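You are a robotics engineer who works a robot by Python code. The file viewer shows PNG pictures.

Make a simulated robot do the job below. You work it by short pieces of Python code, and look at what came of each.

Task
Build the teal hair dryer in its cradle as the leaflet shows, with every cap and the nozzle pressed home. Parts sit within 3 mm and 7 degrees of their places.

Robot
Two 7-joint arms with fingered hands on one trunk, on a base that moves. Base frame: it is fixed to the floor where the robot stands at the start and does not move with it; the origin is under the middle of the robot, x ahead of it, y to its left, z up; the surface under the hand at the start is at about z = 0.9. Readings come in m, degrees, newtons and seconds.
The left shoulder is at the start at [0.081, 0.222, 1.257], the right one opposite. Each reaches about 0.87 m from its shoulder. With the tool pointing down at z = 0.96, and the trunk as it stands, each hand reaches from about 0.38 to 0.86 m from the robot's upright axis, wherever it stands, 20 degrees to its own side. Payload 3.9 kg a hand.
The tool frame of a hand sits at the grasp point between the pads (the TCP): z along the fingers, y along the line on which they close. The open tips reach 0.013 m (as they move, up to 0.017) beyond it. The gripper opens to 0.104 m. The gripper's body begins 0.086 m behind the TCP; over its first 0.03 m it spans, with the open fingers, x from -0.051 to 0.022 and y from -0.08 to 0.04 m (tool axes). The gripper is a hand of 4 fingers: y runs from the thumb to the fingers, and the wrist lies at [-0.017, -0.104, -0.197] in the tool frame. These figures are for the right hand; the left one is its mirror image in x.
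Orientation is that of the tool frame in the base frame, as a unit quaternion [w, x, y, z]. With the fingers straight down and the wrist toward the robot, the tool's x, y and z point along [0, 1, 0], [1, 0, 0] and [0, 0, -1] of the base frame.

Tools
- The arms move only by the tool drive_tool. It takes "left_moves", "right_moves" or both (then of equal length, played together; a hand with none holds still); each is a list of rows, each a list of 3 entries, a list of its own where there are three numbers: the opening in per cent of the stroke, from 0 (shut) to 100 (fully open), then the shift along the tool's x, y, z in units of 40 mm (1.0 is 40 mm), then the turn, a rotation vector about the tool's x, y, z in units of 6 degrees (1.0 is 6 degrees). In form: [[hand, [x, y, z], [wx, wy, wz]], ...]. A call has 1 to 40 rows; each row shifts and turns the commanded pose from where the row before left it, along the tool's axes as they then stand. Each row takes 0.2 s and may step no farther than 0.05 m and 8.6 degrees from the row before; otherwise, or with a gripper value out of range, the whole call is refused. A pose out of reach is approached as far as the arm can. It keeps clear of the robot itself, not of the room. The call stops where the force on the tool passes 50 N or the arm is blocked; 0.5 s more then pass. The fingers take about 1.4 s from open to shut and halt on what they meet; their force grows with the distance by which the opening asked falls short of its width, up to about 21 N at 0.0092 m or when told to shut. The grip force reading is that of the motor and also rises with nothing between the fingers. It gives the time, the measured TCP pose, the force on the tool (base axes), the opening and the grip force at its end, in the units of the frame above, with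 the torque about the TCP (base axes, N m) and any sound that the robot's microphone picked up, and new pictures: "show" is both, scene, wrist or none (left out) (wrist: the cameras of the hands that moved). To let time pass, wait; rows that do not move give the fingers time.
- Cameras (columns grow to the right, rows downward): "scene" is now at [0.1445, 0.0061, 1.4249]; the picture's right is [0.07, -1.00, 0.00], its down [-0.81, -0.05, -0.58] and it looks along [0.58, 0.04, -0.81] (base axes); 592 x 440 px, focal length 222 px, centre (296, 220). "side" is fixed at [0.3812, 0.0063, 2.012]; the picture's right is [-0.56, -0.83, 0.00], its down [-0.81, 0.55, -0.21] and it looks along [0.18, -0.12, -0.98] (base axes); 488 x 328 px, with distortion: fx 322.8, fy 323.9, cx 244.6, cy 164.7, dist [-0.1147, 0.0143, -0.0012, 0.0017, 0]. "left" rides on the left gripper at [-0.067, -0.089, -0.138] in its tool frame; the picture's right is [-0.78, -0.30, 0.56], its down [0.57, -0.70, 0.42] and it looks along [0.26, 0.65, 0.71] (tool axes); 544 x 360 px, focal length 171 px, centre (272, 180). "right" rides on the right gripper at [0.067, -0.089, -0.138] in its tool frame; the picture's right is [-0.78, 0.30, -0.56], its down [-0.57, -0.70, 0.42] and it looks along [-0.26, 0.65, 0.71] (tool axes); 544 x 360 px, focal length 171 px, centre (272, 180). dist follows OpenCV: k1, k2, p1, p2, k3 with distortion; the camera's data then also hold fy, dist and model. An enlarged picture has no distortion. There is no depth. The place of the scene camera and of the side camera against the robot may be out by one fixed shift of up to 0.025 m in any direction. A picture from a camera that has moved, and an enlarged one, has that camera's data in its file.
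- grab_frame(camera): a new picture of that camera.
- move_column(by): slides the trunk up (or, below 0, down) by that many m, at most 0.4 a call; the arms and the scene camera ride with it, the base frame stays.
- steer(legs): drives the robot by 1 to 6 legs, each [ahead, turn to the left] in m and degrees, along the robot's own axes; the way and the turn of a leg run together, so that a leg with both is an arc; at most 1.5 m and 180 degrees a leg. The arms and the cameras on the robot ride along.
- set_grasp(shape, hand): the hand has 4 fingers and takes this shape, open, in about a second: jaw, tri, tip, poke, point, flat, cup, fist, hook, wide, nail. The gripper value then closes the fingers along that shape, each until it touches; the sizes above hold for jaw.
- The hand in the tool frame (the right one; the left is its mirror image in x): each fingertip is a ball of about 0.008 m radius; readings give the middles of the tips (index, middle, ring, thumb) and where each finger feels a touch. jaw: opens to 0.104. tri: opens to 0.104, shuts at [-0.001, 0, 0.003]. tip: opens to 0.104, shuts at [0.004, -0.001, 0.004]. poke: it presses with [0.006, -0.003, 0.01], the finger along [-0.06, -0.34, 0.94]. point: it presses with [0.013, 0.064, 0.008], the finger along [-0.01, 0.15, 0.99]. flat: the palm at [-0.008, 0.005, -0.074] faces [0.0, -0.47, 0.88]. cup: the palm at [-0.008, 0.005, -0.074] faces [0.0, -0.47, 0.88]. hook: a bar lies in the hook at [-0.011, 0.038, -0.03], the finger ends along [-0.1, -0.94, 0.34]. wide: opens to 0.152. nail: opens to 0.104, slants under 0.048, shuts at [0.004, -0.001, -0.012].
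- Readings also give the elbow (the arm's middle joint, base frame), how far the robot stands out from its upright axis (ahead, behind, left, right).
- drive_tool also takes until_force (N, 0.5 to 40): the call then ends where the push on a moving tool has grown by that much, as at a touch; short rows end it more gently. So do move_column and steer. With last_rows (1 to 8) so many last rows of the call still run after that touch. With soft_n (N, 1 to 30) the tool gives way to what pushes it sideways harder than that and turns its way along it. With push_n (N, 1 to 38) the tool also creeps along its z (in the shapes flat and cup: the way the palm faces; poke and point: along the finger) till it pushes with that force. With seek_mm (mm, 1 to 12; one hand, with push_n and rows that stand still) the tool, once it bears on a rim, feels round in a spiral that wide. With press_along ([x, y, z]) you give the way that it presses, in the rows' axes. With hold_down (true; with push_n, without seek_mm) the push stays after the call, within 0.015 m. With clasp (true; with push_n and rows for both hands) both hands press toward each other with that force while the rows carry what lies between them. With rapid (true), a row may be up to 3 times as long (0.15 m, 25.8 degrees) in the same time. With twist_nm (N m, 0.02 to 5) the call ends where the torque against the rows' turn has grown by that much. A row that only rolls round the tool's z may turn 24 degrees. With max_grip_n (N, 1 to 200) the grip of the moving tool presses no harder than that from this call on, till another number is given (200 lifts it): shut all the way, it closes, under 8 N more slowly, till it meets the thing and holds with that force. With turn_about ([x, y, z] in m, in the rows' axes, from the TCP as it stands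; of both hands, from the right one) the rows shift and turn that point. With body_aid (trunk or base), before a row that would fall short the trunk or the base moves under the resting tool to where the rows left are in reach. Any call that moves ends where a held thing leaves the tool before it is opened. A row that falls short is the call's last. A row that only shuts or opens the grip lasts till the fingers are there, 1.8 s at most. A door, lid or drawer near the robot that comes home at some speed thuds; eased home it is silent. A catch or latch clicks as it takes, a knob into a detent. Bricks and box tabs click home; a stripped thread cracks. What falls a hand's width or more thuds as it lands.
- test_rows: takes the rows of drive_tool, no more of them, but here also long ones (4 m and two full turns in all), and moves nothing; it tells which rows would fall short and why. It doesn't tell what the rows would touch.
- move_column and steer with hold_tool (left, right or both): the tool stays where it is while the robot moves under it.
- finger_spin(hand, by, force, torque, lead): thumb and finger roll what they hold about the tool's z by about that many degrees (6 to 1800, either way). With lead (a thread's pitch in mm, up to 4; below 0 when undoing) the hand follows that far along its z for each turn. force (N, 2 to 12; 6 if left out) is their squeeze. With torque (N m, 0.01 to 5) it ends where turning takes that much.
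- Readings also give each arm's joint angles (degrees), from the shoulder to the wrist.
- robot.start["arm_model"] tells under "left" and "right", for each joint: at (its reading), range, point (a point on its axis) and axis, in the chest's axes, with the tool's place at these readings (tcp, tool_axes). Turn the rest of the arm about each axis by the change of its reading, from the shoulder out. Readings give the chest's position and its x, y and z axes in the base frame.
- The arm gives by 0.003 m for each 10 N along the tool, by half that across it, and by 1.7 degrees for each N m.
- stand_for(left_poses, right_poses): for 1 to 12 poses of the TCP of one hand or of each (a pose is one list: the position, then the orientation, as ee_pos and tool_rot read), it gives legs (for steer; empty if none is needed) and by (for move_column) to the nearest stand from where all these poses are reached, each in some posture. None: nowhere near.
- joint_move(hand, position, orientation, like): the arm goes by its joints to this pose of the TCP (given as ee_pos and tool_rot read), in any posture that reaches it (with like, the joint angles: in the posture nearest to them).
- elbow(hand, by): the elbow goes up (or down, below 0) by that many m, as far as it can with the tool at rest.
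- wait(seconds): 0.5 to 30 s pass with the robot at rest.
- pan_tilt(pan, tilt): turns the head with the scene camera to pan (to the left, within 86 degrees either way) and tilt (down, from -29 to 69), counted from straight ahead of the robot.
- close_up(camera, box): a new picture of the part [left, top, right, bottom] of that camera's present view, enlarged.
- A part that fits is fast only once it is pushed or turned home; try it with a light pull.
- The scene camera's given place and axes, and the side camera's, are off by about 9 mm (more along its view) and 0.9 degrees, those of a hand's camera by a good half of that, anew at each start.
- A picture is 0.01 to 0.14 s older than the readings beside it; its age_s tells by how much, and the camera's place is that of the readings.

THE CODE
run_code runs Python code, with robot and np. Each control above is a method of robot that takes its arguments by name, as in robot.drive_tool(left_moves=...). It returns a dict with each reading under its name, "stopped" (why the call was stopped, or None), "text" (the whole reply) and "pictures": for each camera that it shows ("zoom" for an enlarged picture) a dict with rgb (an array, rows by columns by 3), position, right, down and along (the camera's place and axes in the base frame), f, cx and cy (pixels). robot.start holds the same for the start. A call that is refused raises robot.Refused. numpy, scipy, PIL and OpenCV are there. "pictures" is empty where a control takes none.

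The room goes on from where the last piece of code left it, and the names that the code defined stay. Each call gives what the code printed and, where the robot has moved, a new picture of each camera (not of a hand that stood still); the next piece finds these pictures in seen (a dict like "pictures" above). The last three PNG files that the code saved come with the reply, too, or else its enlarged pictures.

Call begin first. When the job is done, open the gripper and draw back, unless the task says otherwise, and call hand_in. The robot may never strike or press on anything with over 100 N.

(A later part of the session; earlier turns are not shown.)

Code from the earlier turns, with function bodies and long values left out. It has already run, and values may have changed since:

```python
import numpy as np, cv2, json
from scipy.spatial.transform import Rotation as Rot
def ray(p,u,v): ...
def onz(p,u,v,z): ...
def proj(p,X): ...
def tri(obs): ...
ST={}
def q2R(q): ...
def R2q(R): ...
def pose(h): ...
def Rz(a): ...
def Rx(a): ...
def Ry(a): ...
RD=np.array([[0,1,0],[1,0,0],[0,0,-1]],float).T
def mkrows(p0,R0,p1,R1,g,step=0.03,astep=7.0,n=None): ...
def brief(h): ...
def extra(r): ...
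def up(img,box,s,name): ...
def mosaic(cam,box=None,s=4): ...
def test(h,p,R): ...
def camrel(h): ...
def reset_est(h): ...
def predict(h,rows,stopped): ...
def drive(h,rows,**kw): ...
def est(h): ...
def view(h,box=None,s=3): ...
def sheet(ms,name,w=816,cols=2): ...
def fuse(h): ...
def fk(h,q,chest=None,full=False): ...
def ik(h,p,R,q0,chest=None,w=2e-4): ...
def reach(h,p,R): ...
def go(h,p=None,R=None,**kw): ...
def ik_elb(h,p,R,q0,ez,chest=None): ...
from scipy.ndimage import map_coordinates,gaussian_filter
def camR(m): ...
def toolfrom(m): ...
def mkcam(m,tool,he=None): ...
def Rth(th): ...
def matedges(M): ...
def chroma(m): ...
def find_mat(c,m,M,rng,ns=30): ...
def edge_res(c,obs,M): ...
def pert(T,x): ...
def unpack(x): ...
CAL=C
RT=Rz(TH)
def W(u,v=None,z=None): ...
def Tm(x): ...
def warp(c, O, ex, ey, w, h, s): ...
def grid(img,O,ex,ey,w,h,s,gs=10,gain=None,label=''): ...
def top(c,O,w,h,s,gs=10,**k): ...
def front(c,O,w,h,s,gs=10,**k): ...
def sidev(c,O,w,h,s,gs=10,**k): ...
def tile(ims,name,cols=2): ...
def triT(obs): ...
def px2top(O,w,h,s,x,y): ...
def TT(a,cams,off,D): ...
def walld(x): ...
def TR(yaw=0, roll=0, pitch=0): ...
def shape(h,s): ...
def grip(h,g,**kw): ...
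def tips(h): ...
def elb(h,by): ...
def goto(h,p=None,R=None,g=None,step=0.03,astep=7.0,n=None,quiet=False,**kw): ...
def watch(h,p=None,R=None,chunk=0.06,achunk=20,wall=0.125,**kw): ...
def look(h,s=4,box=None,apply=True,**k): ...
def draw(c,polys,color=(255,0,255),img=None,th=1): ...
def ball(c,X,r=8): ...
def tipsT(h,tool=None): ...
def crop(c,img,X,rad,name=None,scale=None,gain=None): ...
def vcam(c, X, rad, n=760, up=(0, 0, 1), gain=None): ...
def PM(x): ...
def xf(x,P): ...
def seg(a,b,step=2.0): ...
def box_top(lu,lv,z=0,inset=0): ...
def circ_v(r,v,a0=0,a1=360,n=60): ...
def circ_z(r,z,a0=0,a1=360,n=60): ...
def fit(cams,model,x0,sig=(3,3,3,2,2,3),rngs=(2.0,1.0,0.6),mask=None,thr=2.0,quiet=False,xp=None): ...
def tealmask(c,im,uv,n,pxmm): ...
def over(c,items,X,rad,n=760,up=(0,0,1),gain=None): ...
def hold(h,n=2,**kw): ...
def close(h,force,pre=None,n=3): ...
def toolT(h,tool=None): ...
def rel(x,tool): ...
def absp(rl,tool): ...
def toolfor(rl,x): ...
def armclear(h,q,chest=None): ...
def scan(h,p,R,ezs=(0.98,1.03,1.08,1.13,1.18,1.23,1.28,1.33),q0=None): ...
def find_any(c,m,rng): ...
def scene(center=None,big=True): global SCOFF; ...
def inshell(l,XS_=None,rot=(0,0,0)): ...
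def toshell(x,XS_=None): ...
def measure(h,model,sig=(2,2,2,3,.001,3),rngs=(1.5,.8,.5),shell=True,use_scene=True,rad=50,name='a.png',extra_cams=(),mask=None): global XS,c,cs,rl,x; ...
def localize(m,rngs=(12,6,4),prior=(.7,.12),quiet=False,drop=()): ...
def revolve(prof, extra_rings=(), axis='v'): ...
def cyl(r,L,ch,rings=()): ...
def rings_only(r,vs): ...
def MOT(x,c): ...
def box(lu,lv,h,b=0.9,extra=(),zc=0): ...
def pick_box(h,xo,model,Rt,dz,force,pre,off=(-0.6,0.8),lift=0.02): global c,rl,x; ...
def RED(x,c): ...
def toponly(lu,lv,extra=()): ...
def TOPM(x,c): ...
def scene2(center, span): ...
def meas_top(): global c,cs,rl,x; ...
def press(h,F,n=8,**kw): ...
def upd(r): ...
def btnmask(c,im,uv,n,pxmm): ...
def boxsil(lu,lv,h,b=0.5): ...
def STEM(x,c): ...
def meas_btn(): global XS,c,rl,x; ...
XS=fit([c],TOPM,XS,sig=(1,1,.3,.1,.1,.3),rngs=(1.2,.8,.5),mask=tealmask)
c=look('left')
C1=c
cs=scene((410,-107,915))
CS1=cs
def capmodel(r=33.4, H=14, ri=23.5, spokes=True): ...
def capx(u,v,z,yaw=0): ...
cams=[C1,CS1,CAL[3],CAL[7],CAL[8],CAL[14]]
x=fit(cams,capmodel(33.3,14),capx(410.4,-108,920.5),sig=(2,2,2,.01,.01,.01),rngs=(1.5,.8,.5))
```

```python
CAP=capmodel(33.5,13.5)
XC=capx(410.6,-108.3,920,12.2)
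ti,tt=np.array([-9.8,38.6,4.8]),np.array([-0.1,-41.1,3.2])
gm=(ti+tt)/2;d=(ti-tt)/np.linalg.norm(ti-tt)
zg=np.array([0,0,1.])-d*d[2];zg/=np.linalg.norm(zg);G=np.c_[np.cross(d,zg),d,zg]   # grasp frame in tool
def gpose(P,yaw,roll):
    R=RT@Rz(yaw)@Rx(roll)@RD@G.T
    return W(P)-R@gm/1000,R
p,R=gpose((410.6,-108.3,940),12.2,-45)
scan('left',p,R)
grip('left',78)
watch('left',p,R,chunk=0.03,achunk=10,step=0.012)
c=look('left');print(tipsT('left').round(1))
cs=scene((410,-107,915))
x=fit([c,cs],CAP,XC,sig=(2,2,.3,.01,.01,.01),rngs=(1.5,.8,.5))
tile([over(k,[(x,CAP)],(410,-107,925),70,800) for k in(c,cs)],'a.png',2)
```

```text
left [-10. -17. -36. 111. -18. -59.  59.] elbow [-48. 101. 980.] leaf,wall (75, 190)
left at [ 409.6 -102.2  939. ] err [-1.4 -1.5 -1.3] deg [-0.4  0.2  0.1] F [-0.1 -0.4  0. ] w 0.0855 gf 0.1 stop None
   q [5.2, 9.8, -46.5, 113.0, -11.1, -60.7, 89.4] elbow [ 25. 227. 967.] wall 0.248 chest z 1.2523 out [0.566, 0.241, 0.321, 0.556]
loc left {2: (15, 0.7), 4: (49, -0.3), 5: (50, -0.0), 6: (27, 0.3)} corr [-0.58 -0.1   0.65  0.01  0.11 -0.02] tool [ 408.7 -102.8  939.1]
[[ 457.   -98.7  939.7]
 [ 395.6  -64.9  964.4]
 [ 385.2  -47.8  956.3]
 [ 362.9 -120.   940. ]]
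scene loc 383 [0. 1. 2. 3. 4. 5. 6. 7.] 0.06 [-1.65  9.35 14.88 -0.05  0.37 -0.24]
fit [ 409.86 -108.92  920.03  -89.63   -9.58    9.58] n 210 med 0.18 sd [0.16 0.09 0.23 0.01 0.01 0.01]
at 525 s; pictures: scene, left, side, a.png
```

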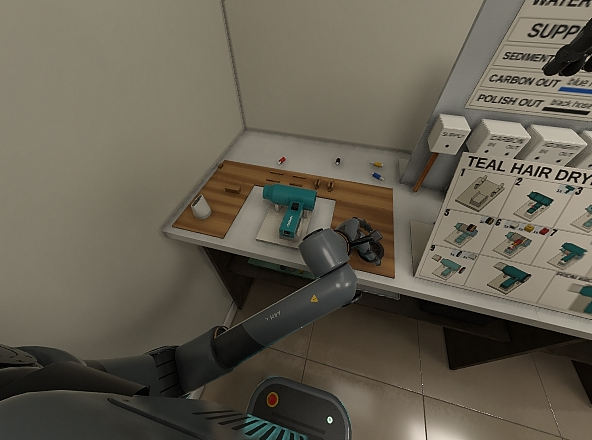

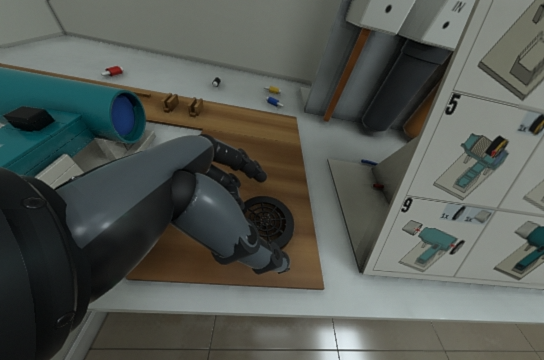

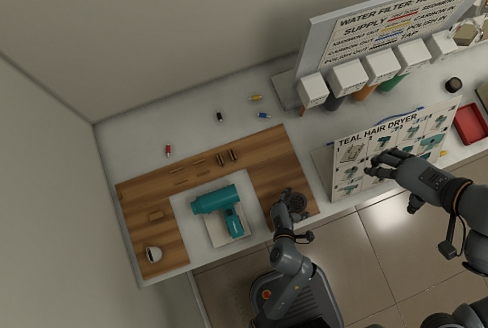

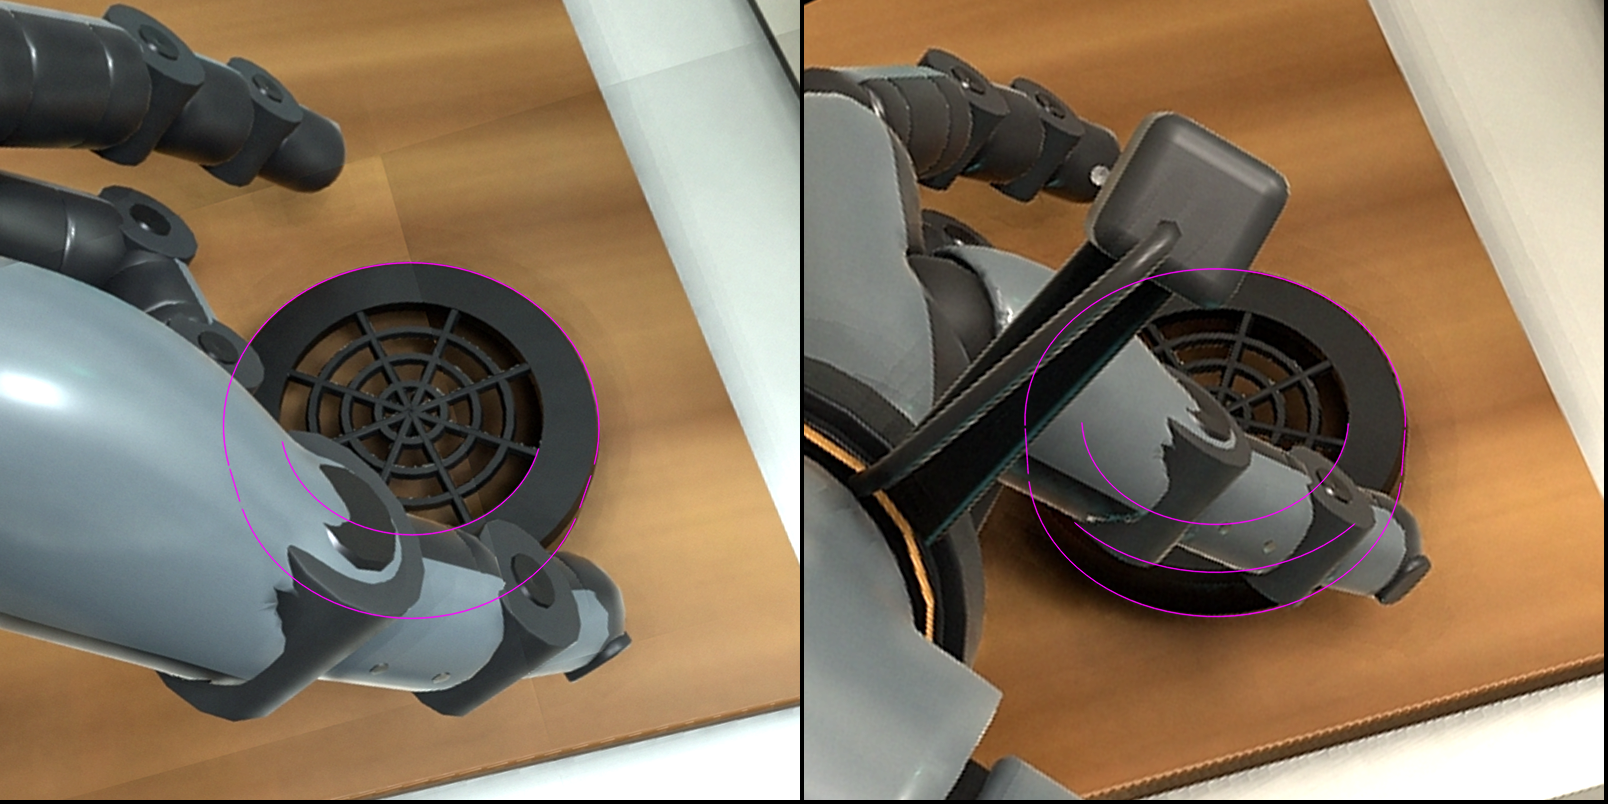

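```python
XC=capx(410.1,-108.7,920,12.2)
p,R=gpose((410.1,-108.7,926),12.2,-45);goto('left',p,R,step=0.004,until_force=4)
c=look('left');print(tipsT('left').round(1))
p,R=gpose((410.1,-108.7,912),12.2,-45);goto('left',p,R,step=0.0012,until_force=3.5)
print(ST.get('left_touch'),RT.T@ST['left_moment'])
c=look('left');print(tipsT('left').round(1))
x=fit([c],CAP,XC,sig=(2,2,.3,.01,.01,.01),rngs=(1.5,.8,.5))
tile([over(c,[(x,CAP)],(410,-107,920),65,900)],'a.png',1)
```

```text
left at [ 409.4 -102.4  924.8] err [ 0.8 -0.8 -2.8] deg [-0.2 -0.4 -0. ] F [ 0.5 -0.6  0.4] w 0.0855 gf 0.0 stop None
loc left {2: (16, 0.3), 3: (5, -0.4), 4: (48, -0.0), 5: (50, -0.3), 6: (25, 0.3)} corr [0.32 0.97 1.19 0.09 0.08 0.01] tool [ 409.8 -101.7  925.9]
[[ 458.1  -97.6  926.7]
 [ 396.6  -63.9  951.2]
 [ 386.2  -46.8  943.1]
 [ 363.9 -119.   926.5]]
left at [ 409.8 -103.2  914.9] err [ 0.5 -0.9  3.6] deg [ 0.2 -0.3 -0. ] F [0.6 0.1 2. ] w 0.0855 gf 0.0 stop stopped in row 11 (left hand): the force on the tool changed by as much as was asked; the commanded pose now lies on the row's line, as far along as the tool got
[None, None, [0.0379, 0.0253, -0.0284], None] [ 0.0478 -0.0302 -0.07  ]
loc left {2: (16, 0.6), 3: (8, -0.7), 4: (47, -0.2), 5: (50, -0.4), 6: (23, 0.6)} corr [-0.43  1.19  1.92  0.12  0.15  0.03] tool [ 409.1 -102.1  916.8]
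[[ 457.4  -98.   917.7]
 [ 395.9  -64.4  942.2]
 [ 385.5  -47.3  934.1]
 [ 363.3 -119.4  917.3]]
fit [ 410.12 -108.71  920.03  -89.63   -9.58    9.58] n 102 med 0.09 sd [0.15 0.1  0.2  0.01 0.01 0.01]
at 529 s; pictures: scene, left, side, a.png
```

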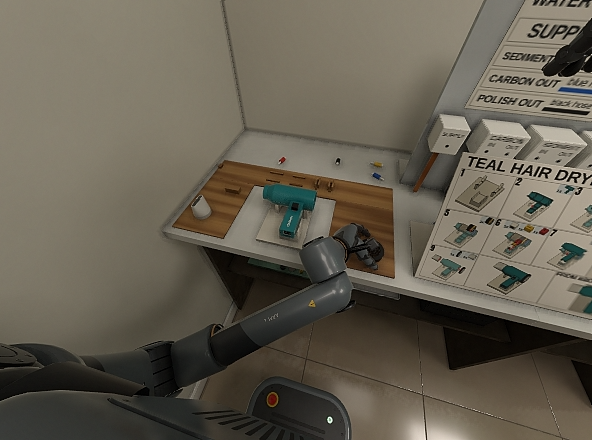

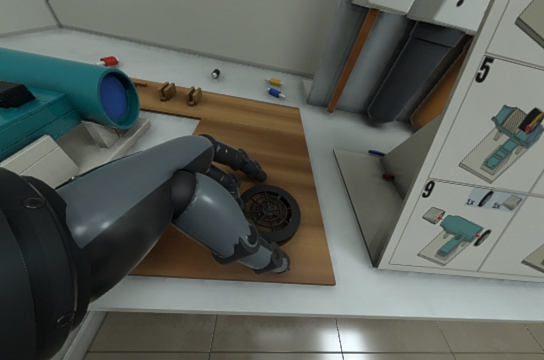

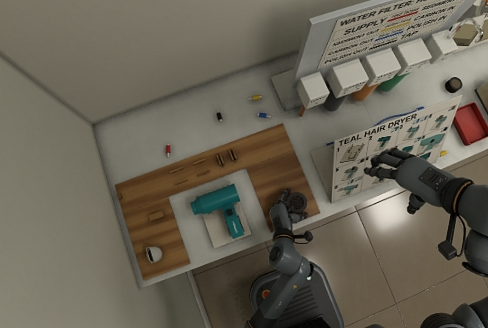

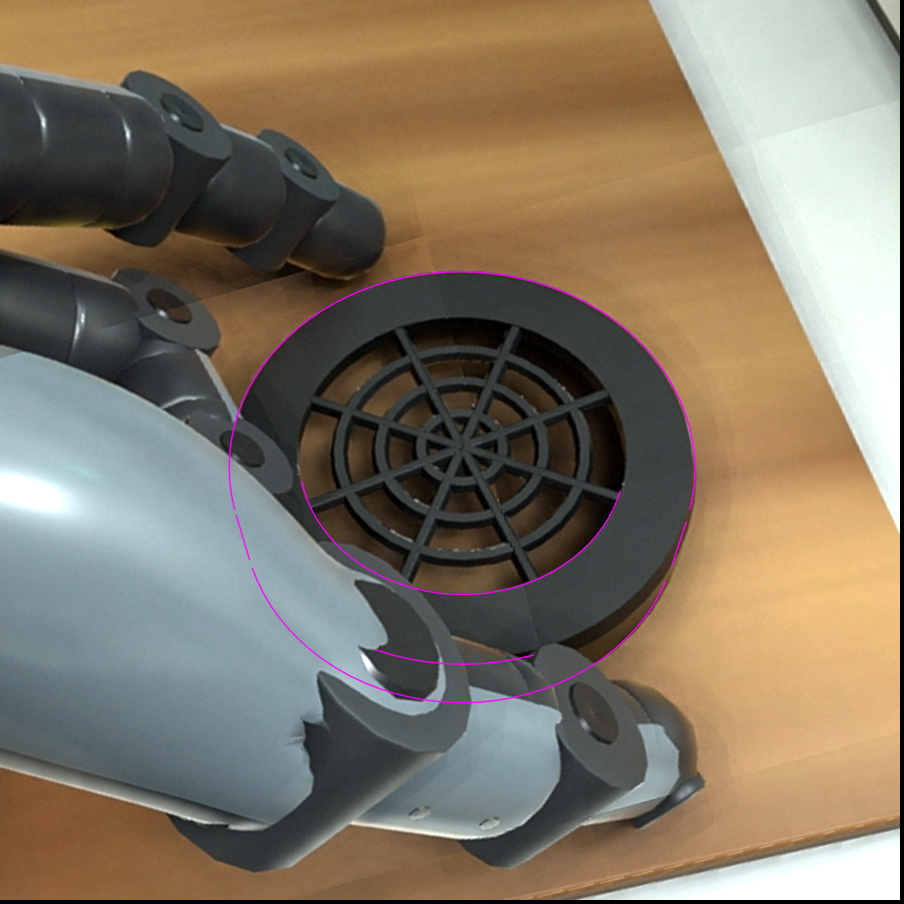

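```python
p0,R0=est('left');print('knuckle',Tm(p0+R0@np.array([0.0379,0.0253,-0.0284])),Tm(pose('left')[0]+pose('left')[1]@np.array([0.0379,0.0253,-0.0284])))
p,R=gpose((410.1,-108.7,920),12.2,-41);goto('left',p,R,step=0.002,astep=2)
c=look('left');print(tipsT('left').round(1))
p,R=gpose((410.1,-108.7,912),12.2,-41);goto('left',p,R,step=0.001,until_force=3.5)
print(ST.get('left_touch'),RT.T@ST['left_moment'])
c=look('left');print(tipsT('left').round(1))
```

```text
knuckle [418.3223 -49.8539 908.5746] [418.9741 -50.9648 906.7235]
left at [ 409.4 -102.5  919.4] err [ 0.8 -1.4 -1.9] deg [-0.3 -0.1 -0. ] F [-0.5  0.9 -0.6] w 0.0855 gf 0.1 stop None
loc left {2: (16, 0.5), 3: (6, -0.4), 4: (49, -0.1), 5: (50, -0.4), 6: (25, 0.3)} corr [-0.15  0.6   1.4   0.04  0.14  0.01] tool [ 409.2 -102.4  920.3]
[[ 457.4  -98.3  920.5]
 [ 396.4  -66.4  948.3]
 [ 385.8  -48.8  941.5]
 [ 363.3 -119.7  920.6]]
left at [ 408.2 -103.2  915.1] err [-1.1 -0.9  3.4] deg [-0.4 -0.   0. ] F [-2.2 -0.1  2.3] w 0.0763 gf 3.1 stop stopped in row 9 (left hand): the force on the tool changed by as much as was asked; the commanded pose now lies on the row's line, as far along as the tool got
[None, None, None, [0.0048, -0.052, 0.0105]] [-0.0449  0.1539 -0.03  ]
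loc left {2: (16, 0.6), 3: (7, -0.5), 4: (48, 0.0), 5: (50, -0.3), 6: (23, 0.6)} corr [ 0.47  0.72  1.52  0.17  0.2  -0.03] tool [ 409.  -102.5  916.8]
[[ 453.8  -99.7  916.9]
 [ 394.8  -61.9  947.8]
 [ 384.9  -45.7  941.8]
 [ 365.6 -119.3  918.6]]
at 532 s; pictures: scene, left, side, 2207_zoom.png, 2208_zoom.png, 2209_zoom.png
```

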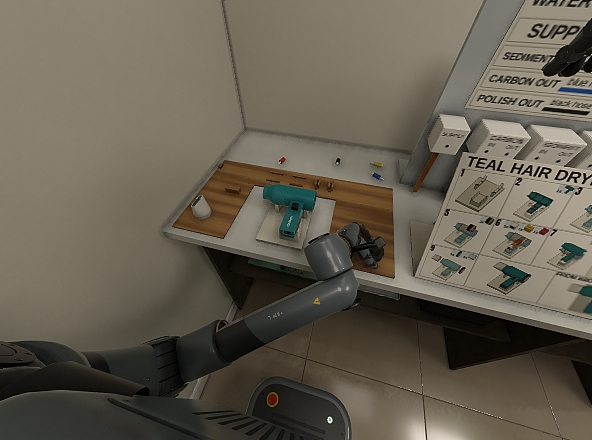

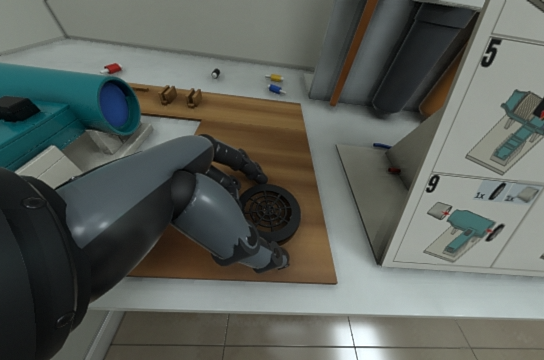

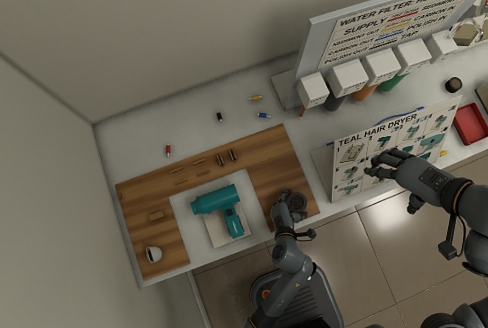

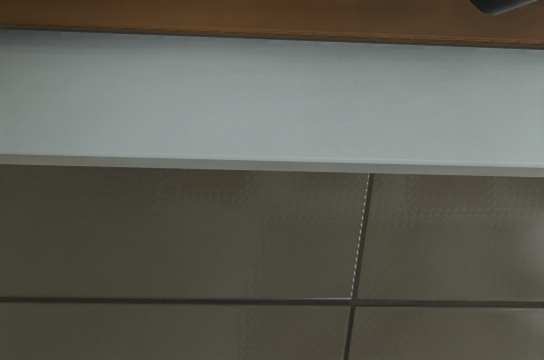

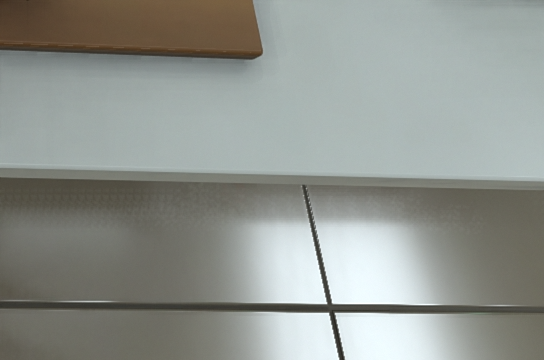

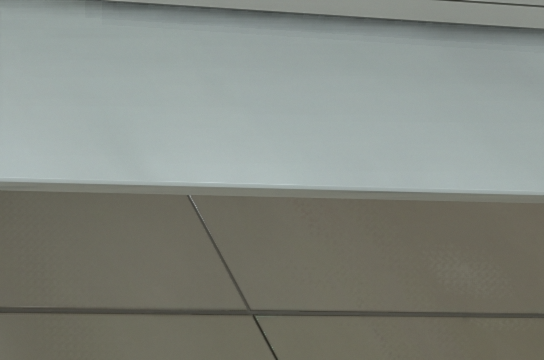

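```python
p,R=est('left');goto('left',p+[0,0,0.0012],R,g=76)
hold('left',2);print(ST.get('left_touch'),(RT.T@ST['left_mean force']).round(1),tipsT('left').round(1))
close('left',6,pre=68,n=3)
c=look('left');print(tipsT('left').round(1))
x=fit([c],CAP,XC,sig=(2,2,1,1,1,.01),rngs=(1.5,.8,.5))
tile([over(c,[(x,CAP)],(410,-107,920),65,900)],'a.png',1)
```

```text
left at [ 408.9 -102.6  917.6] err [-0.6 -0.6 -2.7] deg [ 0.  -0.2 -0. ] F [-0.5 -0.6  0.6] w 0.0822 gf 0.2 stop None
[None, None, None, [0.0075, -0.0556, 0.0102]] [ 0.2 -0.3  0.8] [[ 456.3  -98.9  917.1]
 [ 396.3  -66.3  944.2]
 [ 385.7  -49.4  938.1]
 [ 363.1 -119.9  918.3]]
closed w 0.0648 gf 6.3 F [-0.6 -0.1  2. ] tips [[-9.9, 38.7, 4.9], [11.2, -3.1, -50.6], [30.2, -6.5, -59.5], [-1.3, -42.0, 2.0]] None
left_touch [[-0.0074, 0.0331, 0.004], None, None, [0.001, -0.0385, 0.0049]]
loc left {2: (16, 0.6), 3: (7, -0.7), 4: (48, -0.0), 5: (50, -0.4), 6: (23, 0.4)} corr [0.38 0.75 2.56 0.14 0.09 0.05] tool [ 409.3 -102.2  917.7]
[[ 449.5 -100.3  917.9]
 [ 395.3  -63.   948.7]
 [ 385.5  -45.   943.2]
 [ 370.2 -117.5  919.9]]
fit [ 408.85 -107.82  920.55  -89.43   -9.27    9.58] n 98 med 0.09 sd [0.21 0.14 0.39 0.46 0.55 0.01]
at 536 s; pictures: scene, left, side, a.png
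```

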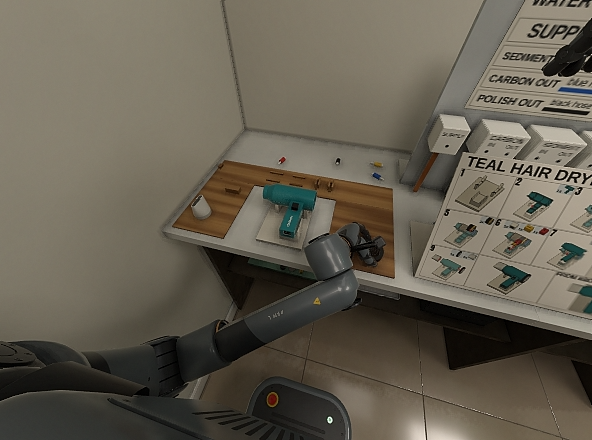

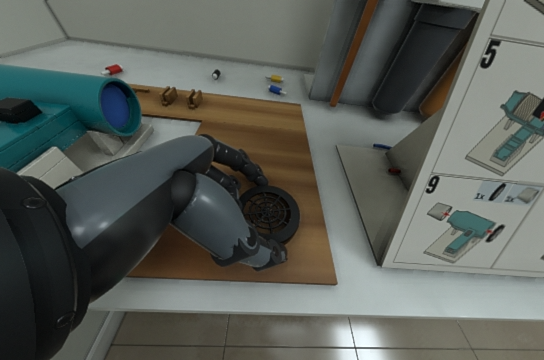

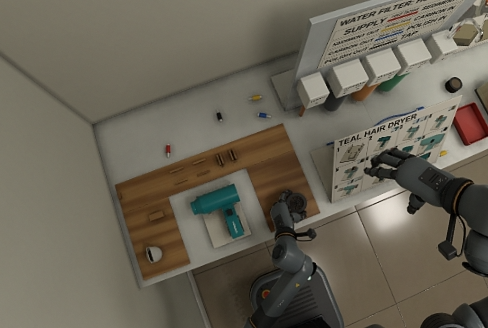

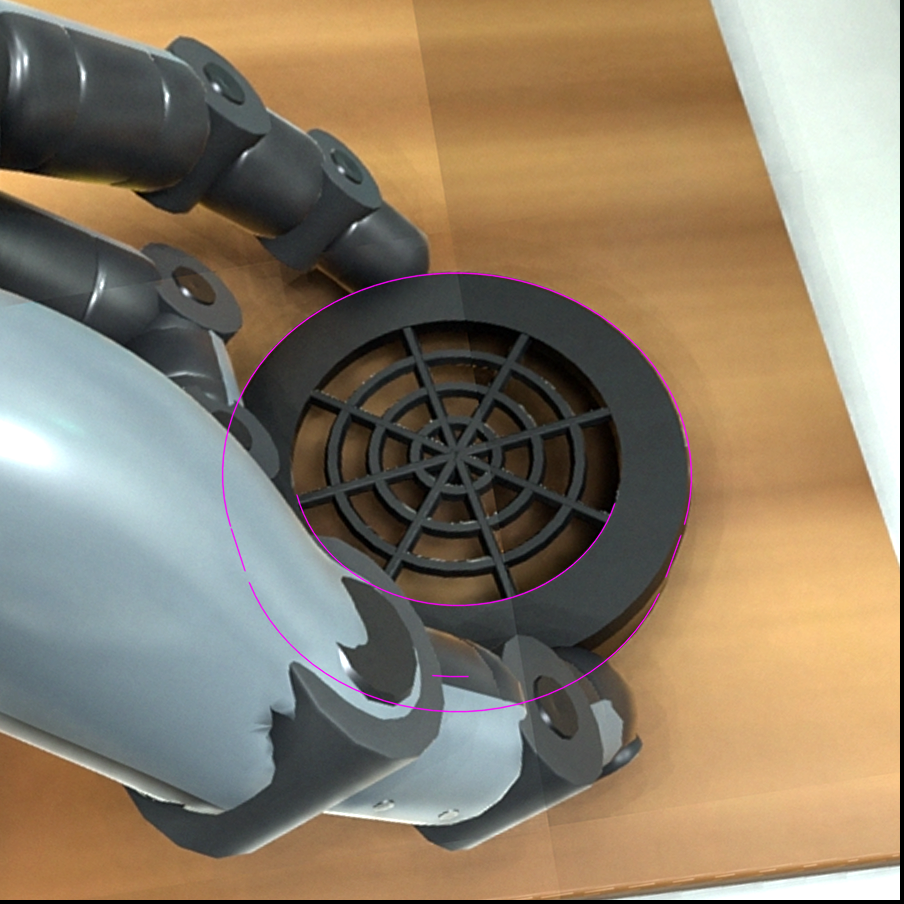

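```python
rl=rel(x,c['toolc']);rl0=rl
p,R=est('left');goto('left',p+[0,0,0.006],R,step=0.0015)
print(ST.get('left_touch'),tips('left').round(1))
hold('left',4,max_grip_n=10);print(ST.get('left_touch'),tips('left').round(1),ST['left_finger_force'],ST['left_width'])
c=look('left');x=fit([c],CAP,absp(rl,c['toolc']),sig=(2,2,2,4,4,4),rngs=(2,1,.6));rl=rel(x,c['toolc']);print(rl[0],rl0[0],np.degrees(Rot.from_matrix(rl[1]@rl0[1].T).as_rotvec()))
def incap(P,x): t,R=PM(x);return (np.array(P)-t)@R
print('tips in cap',incap(tipsT('left'),x).round(1))
tile([over(c,[(x,CAP)],x[:3],65,900)],'a.png',1)
```

```text
left at [ 409.5 -102.2  923.3] err [ 1.  -0.1 -2.4] deg [-0.1 -0.4  0. ] F [-0.   0.1 -0.3] w 0.0652 gf 5.9 stop None
[[-0.0081, 0.0334, 0.0041], None, None, [0.0006, -0.0345, 0.0036]] [[ -9.9  38.7   4.9]
 [ 11.1  -3.1 -57.8]
 [ 30.8  -5.  -64.2]
 [ -0.4 -42.1   2.7]]
[[-0.008, 0.0327, 0.0042], None, None, [0.0007, -0.0344, 0.0028]] [[ -9.9  38.7   4.9]
 [ 11.1  -3.1 -57.8]
 [ 30.8  -5.  -64.2]
 [  0.2 -41.    2.6]] 10.3 0.0646
loc left {2: (16, 0.4), 3: (4, -0.4), 4: (49, -0.0), 5: (50, -0.3), 6: (24, 0.3)} corr [ 0.13  0.64  1.29  0.09  0.11 -0.01] tool [ 409.6 -102.2  923.7]
fit [ 408.79 -106.99  926.84  -89.13   -9.25    9.55] n 106 med 0.11 sd [0.23 0.12 0.46 0.53 2.86 2.83]
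[-5.1781 -2.4394  0.6095] [-5.6785 -2.3592  1.3603] [-0.0342  0.2973  0.006 ]
tips in cap [[ 41.5   2.8  -2. ]
 [ -4.  -32.9  50.8]
 [ -8.4 -24.7  69.4]
 [-38.9   2.5  -1.5]]
at 538 s; pictures: scene, left, side, a.png
```

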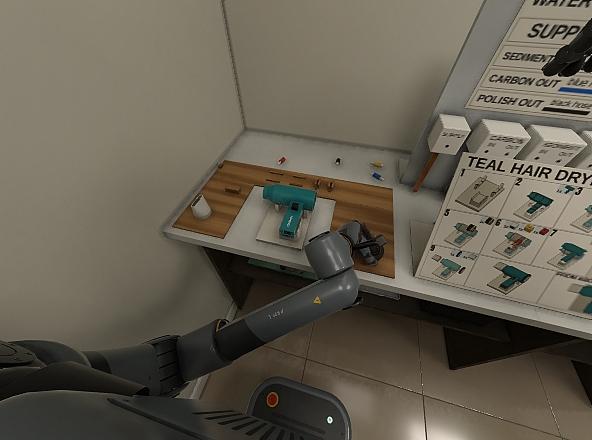

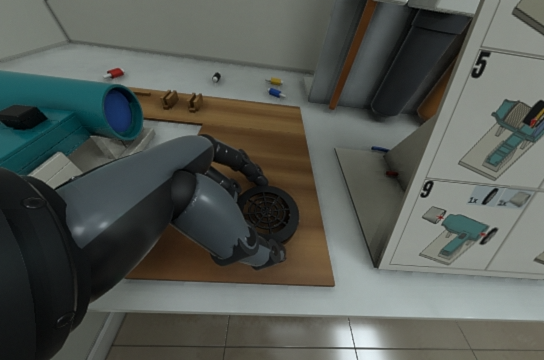

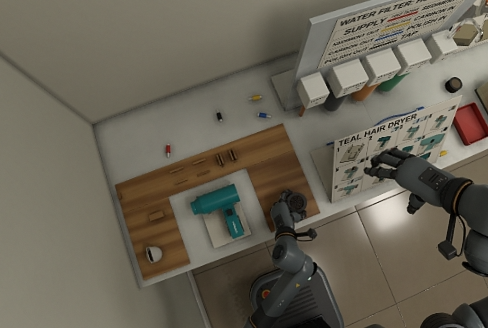

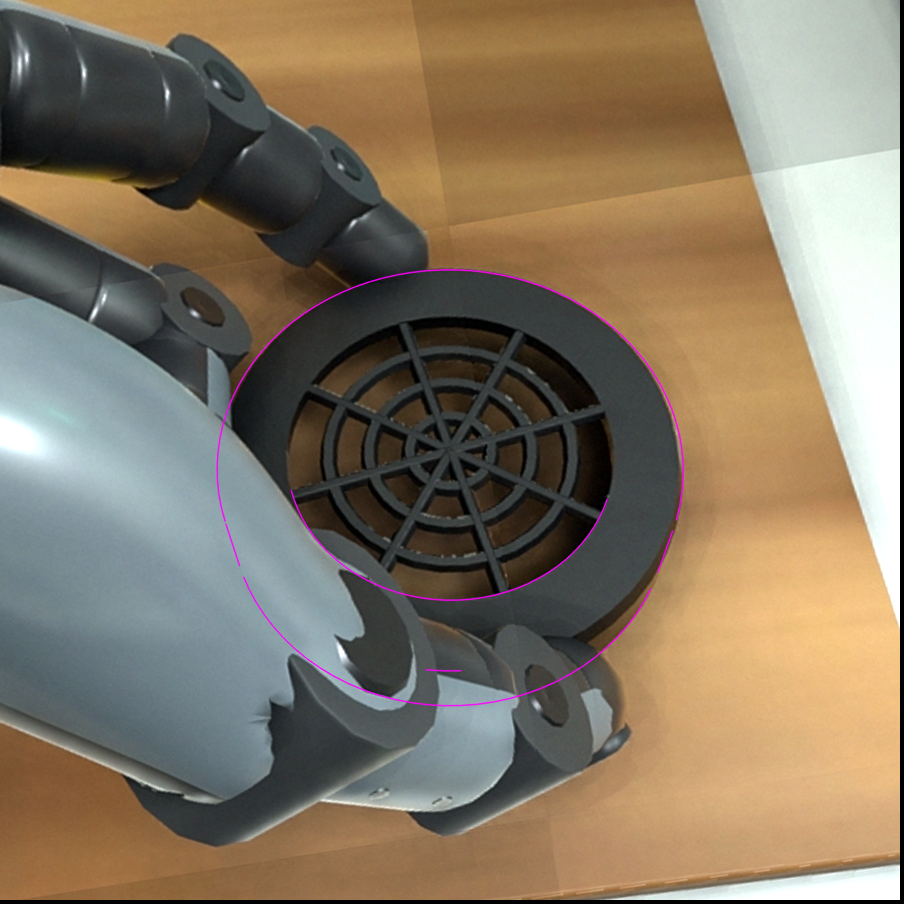

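```python
def spin(c,x,show=False):
    th=np.radians(np.arange(0,360,0.5));tot=0
    im=c['rgb'].astype(np.float32);prof=np.zeros(len(th))
    for r in(13.6,14.6,15.6,19.6,20.6,21.6):
        P=np.c_[r*np.cos(th),0*th,r*np.sin(th)];uv=proj(c,W(xf(x,P)))
        col=np.stack([map_coordinates(im[...,k],[uv[:,1],uv[:,0]],order=1) for k in range(3)],-1)
        prof+=col[:,2]-0.5*col[:,0]
    hp=gaussian_filter(prof,2,mode='wrap')-gaussian_filter(prof,10,mode='wrap')
    f=np.median(hp.reshape(8,90),0);i=np.argmax(f);a=(i*0.5+22.5)%45-22.5
    return a
def spinx(x,a):
    t,R=PM(x);return np.r_[t,np.degrees(Rot.from_matrix(R@Ry(-a)).as_rotvec())]
a=spin(c,x);x=spinx(x,a);print('spin',a,spin(c,x));rl=rel(x,c['toolc'])
p,R=est('left');watch('left',p+[0,0,0.05],R,step=0.012)
pm,Rm=toolfor(rl,np.r_[450,-40,985,-45,0,0]);pf,Rf=toolfor(rl,np.r_[508.6,22,957,0,0,0])
print(Tm(pf));scan('left',pf,Rf)
watch('left',pm,Rm,chunk=0.035,achunk=15,step=0.015,astep=5)
print(ST.get('left_touch'),ST['left_width'])
```

```text
spin -0.5 0.0
left at [ 408.9 -102.5  970.6] err [-0.8 -0.3 -3.9] deg [-0.1 -0.3  0.1] F [0.3 0.7 0.1] w 0.0646 gf 10.1 stop None
   q [13.3, 13.7, -49.3, 116.6, -7.9, -71.0, 93.3] elbow [ 62. 241. 978.] wall 0.234 chest z 1.2525 out [0.561, 0.241, 0.337, 0.555]
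[510.3307  25.1321 961.5088]
   left [ 33. -16. -29.  63. -58. -92.  28.] elbow [ 133.   90. 1031.] leaf,wall (57, 190)
   left [  51.    8.  -64.   72.  -10. -109.   48.] elbow [ 217.  177. 1080.] leaf,wall (57, 192)
   left [  63.   15.  -79.   77.   11. -110.   60.] elbow [ 250.  196. 1130.] leaf,wall (57, 193)
   left [  73.   18.  -92.   80.   28. -108.   71.] elbow [ 271.  196. 1180.] leaf,wall (57, 194)
   left [  84.   19. -103.   83.   42. -103.   79.] elbow [ 282.  184. 1230.] leaf,wall (57, 195)
   left [  96.   16. -115.   84.   56.  -95.   86.] elbow [ 282.  157. 1280.] leaf,wall (57, 196)
   left [ 109.    9. -129.   85.   73.  -83.   92.] elbow [ 266.  107. 1330.] leaf,wall (57, 198)
left at [451.7 -34.4 986.1] err [-0.1  0.7  0.3] deg [-0.1  0.4  0.1] F [ 1.  -0.2 -0.2] w 0.0646 gf 9.8 stop None
   q [38.2, 16.1, -51.5, 106.1, 3.2, -101.9, 67.1] elbow [ 179.  236. 1044.] wall 0.239 chest z 1.2532 out [0.606, 0.241, 0.322, 0.556]
[[-0.0081, 0.0329, 0.0037], None, None, [0.0002, -0.0347, 0.0031]] 0.0646
at 543 s; pictures: scene, left, side
```

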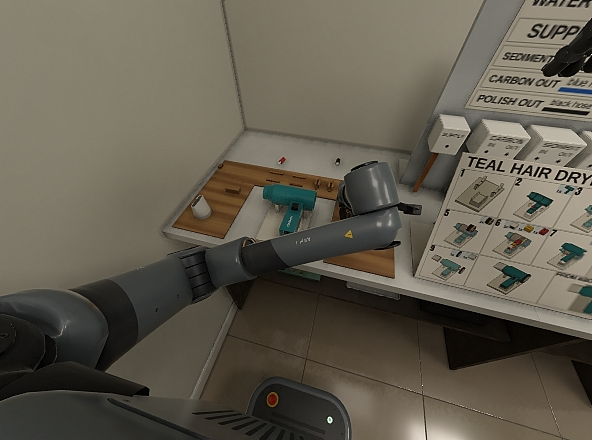

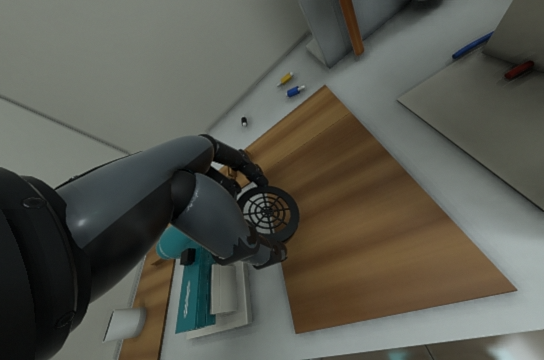

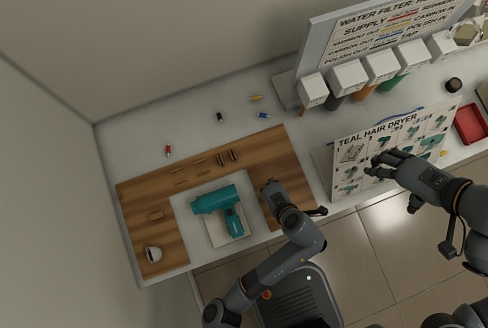

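```python
pf,Rf=toolfor(rl,np.r_[500,15,975,0,0,0])
watch('left',pf,Rf,chunk=0.03,achunk=12,step=0.015,astep=5)
pf,Rf=toolfor(rl,np.r_[508.6,25,957,0,0,0])
watch('left',pf,Rf,chunk=0.03,achunk=12,step=0.008,astep=5,until_force=4)
print(ST.get('left_touch'),ST['left_width'])
c=look('left')
x=fit([c],CAP,absp(rl,c['toolc']),sig=(1,1,1,3,.01,1),rngs=(1.5,.8,.5));rl=rel(x,c['toolc']);print(rl[0],spin(c,x))
cs=scene((509,50,957))
tile([over(k,[(x,CAP),(XS,TOPM)],(509,50,957),75,800) for k in(c,cs)],'a.png',2)
```

```text
left at [501.9  18.2 979.5] err [ 0.9  0.2 -0.2] deg [-0.2 -0.2 -0.3] F [ 0.4  0.1 -0.1] w 0.0631 gf 10.1 stop None
   q [56.7, 11.7, -70.3, 77.0, -0.8, -112.6, 52.6] elbow [ 233.  186. 1105.] wall 0.289 chest z 1.2524 out [0.657, 0.241, 0.295, 0.556]
left at [510.2  27.9 961.6] err [-0.6 -1.4  0.3] deg [-0.1 -0.1 -0.2] F [ 1.  -0.2 -0.5] w 0.0635 gf 10.2 stop None
   q [55.7, 12.1, -70.9, 75.0, -1.1, -109.8, 53.4] elbow [ 235.  189. 1097.] wall 0.286 chest z 1.2524 out [0.665, 0.241, 0.296, 0.556]
[[-0.0083, 0.0328, 0.0039], None, None, [-0.0001, -0.0352, 0.003]] 0.0635
loc left {2: (17, 0.4), 3: (41, 0.2), 6: (22, 0.2)} corr [ 1.28 -0.74  0.36  0.05  0.05 -0.  ] tool [511.3  27.1 961.9]
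fit [510.39  24.92 956.77  -0.34  -0.01   0.35] n 103 med 0.1 sd [0.2  0.4  0.13 0.46 0.01 0.36]
[-5.1024 -1.6484  1.7319] 8.0
scene loc 249 [0. 1. 2. 3. 4. 5. 6. 7.] 0.07 [-1.91  9.25 14.88 -0.05  0.39 -0.24]
at 548 s; pictures: scene, left, side, a.png
```

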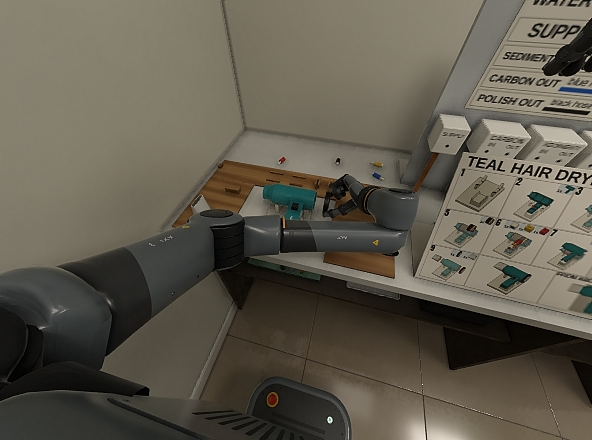

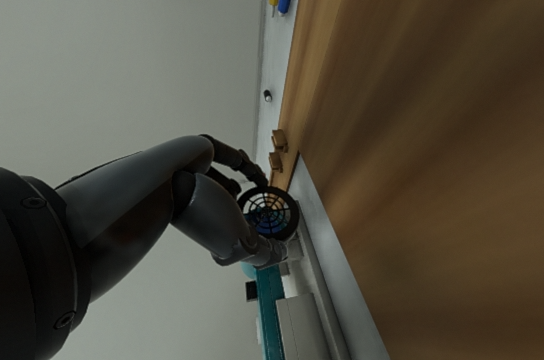

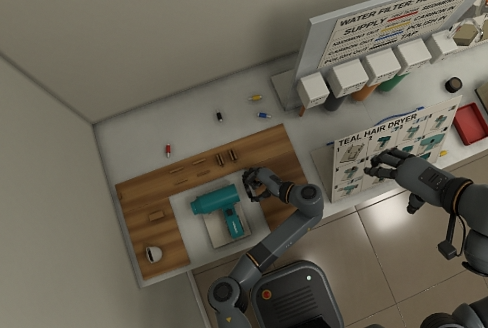

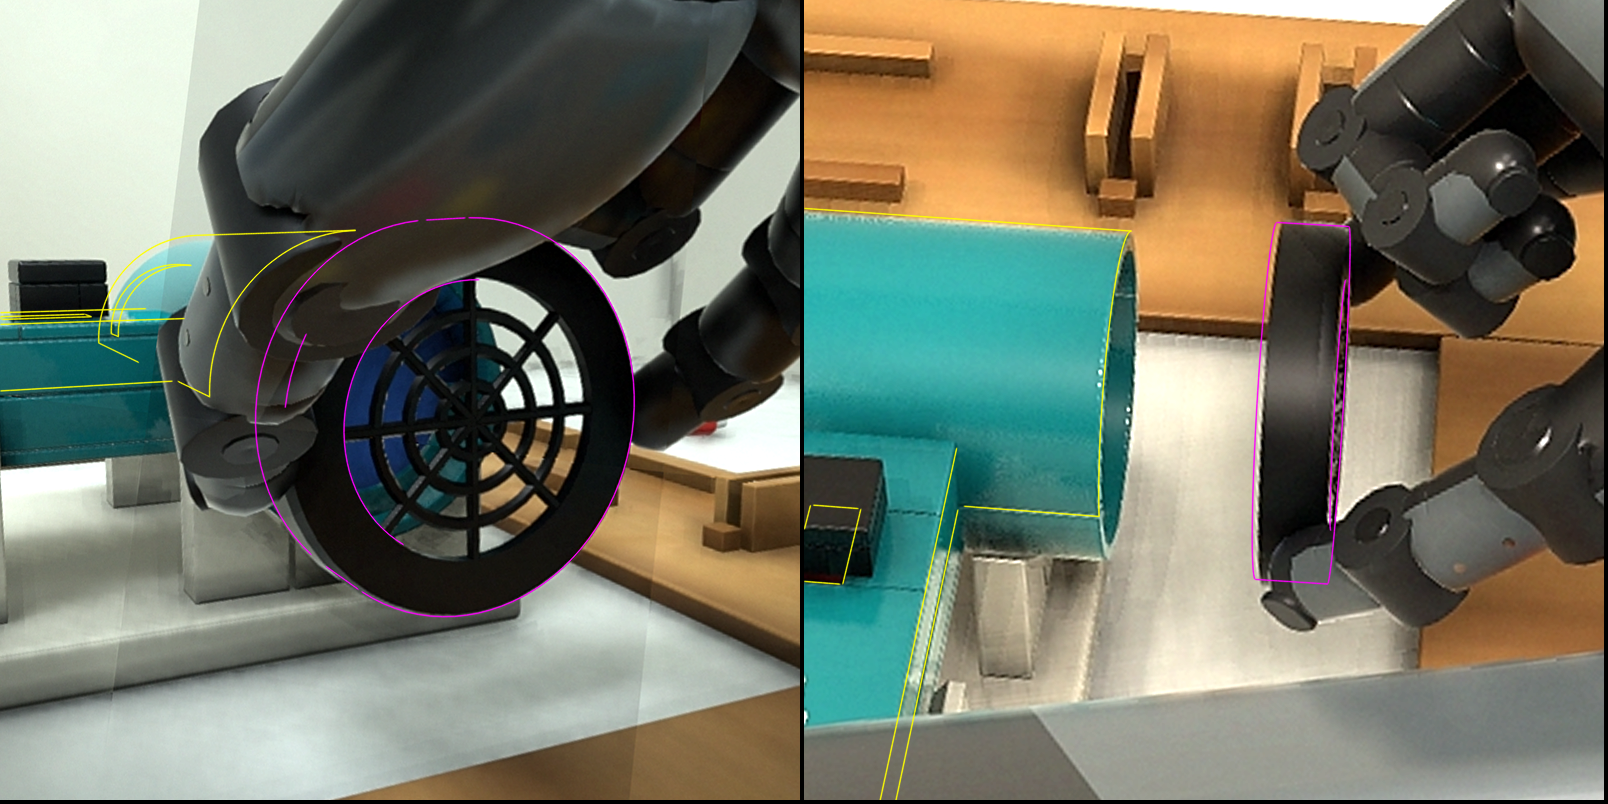

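```python
x=fit([c,cs],CAP,x,sig=(1,1,1,3,.01,1),rngs=(1.5,.8,.5));rl=rel(x,c['toolc'])
pf,Rf=toolfor(rl,np.r_[508.8,44,956.2,0,0,-0.3])
goto('left',pf,Rf,step=0.004,until_force=3)
def sidecam(P,half=(41,27)):
    c0=robot.grab_frame(camera='side')['pictures']['side'];c0=dict(c0)
    X=W(P)-c0['position'];xn,yn=X@c0['right']/(X@c0['along']),X@c0['down']/(X@c0['along']);r2=xn*xn+yn*yn;k=1-0.1147*r2+0.0143*r2*r2
    u,v=c0['cx']+322.8*xn*k,c0['cy']+323.9*yn*k
    z=dict(robot.close_up(camera='side',box=[u-half[0],v-half[1],u+half[0],v+half[1]])['pictures']['zoom']);z['id']='side'
    for k in('position','right','down','along'): z[k]=np.array(z[k],float)
    return z
BAR=revolve([(31,-44.7),(31,76),(21.8,95.4)])
c=look('left');cs=scene((509,70,957));cd=sidecam((509,110,957))
x=absp(rl,c['toolc'])
tile([over(k,[(x,CAP),(XS,BAR)],(509,60,957),62,800) for k in(c,cs,cd)],'a.png',2)
print(x,Tm(pose('left')[0]),Tm(c['toolc'][0]))
```

```text
fit [509.86  23.93 956.8   -0.2   -0.01   0.76] n 181 med 0.12 sd [0.09 0.09 0.09 0.19 0.01 0.17]
left at [510.1  47.5 961.2] err [-1.1  2.1 -0.3] deg [ 0.1  0.1 -0.1] F [-0.  -0.3 -0.9] w 0.0642 gf 9.8 stop None
loc left {2: (19, 0.3), 3: (41, -0.2), 6: (22, 0.2)} corr [ 0.86  0.08  0.56  0.14  0.08 -0.02] tool [510.8  48.2 961.6]
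scene loc 238 [1. 2. 3. 4. 5. 6. 7.] 0.06 [-1.76  8.93 14.88 -0.07  0.39 -0.21]
[509.2295  45.0622 956.4934   0.1883   0.1194  -0.3308] [509.2194  49.2322 961.    ] [510.7588  48.1845 961.5897]
at 550 s; pictures: scene, left, side, a.png
```

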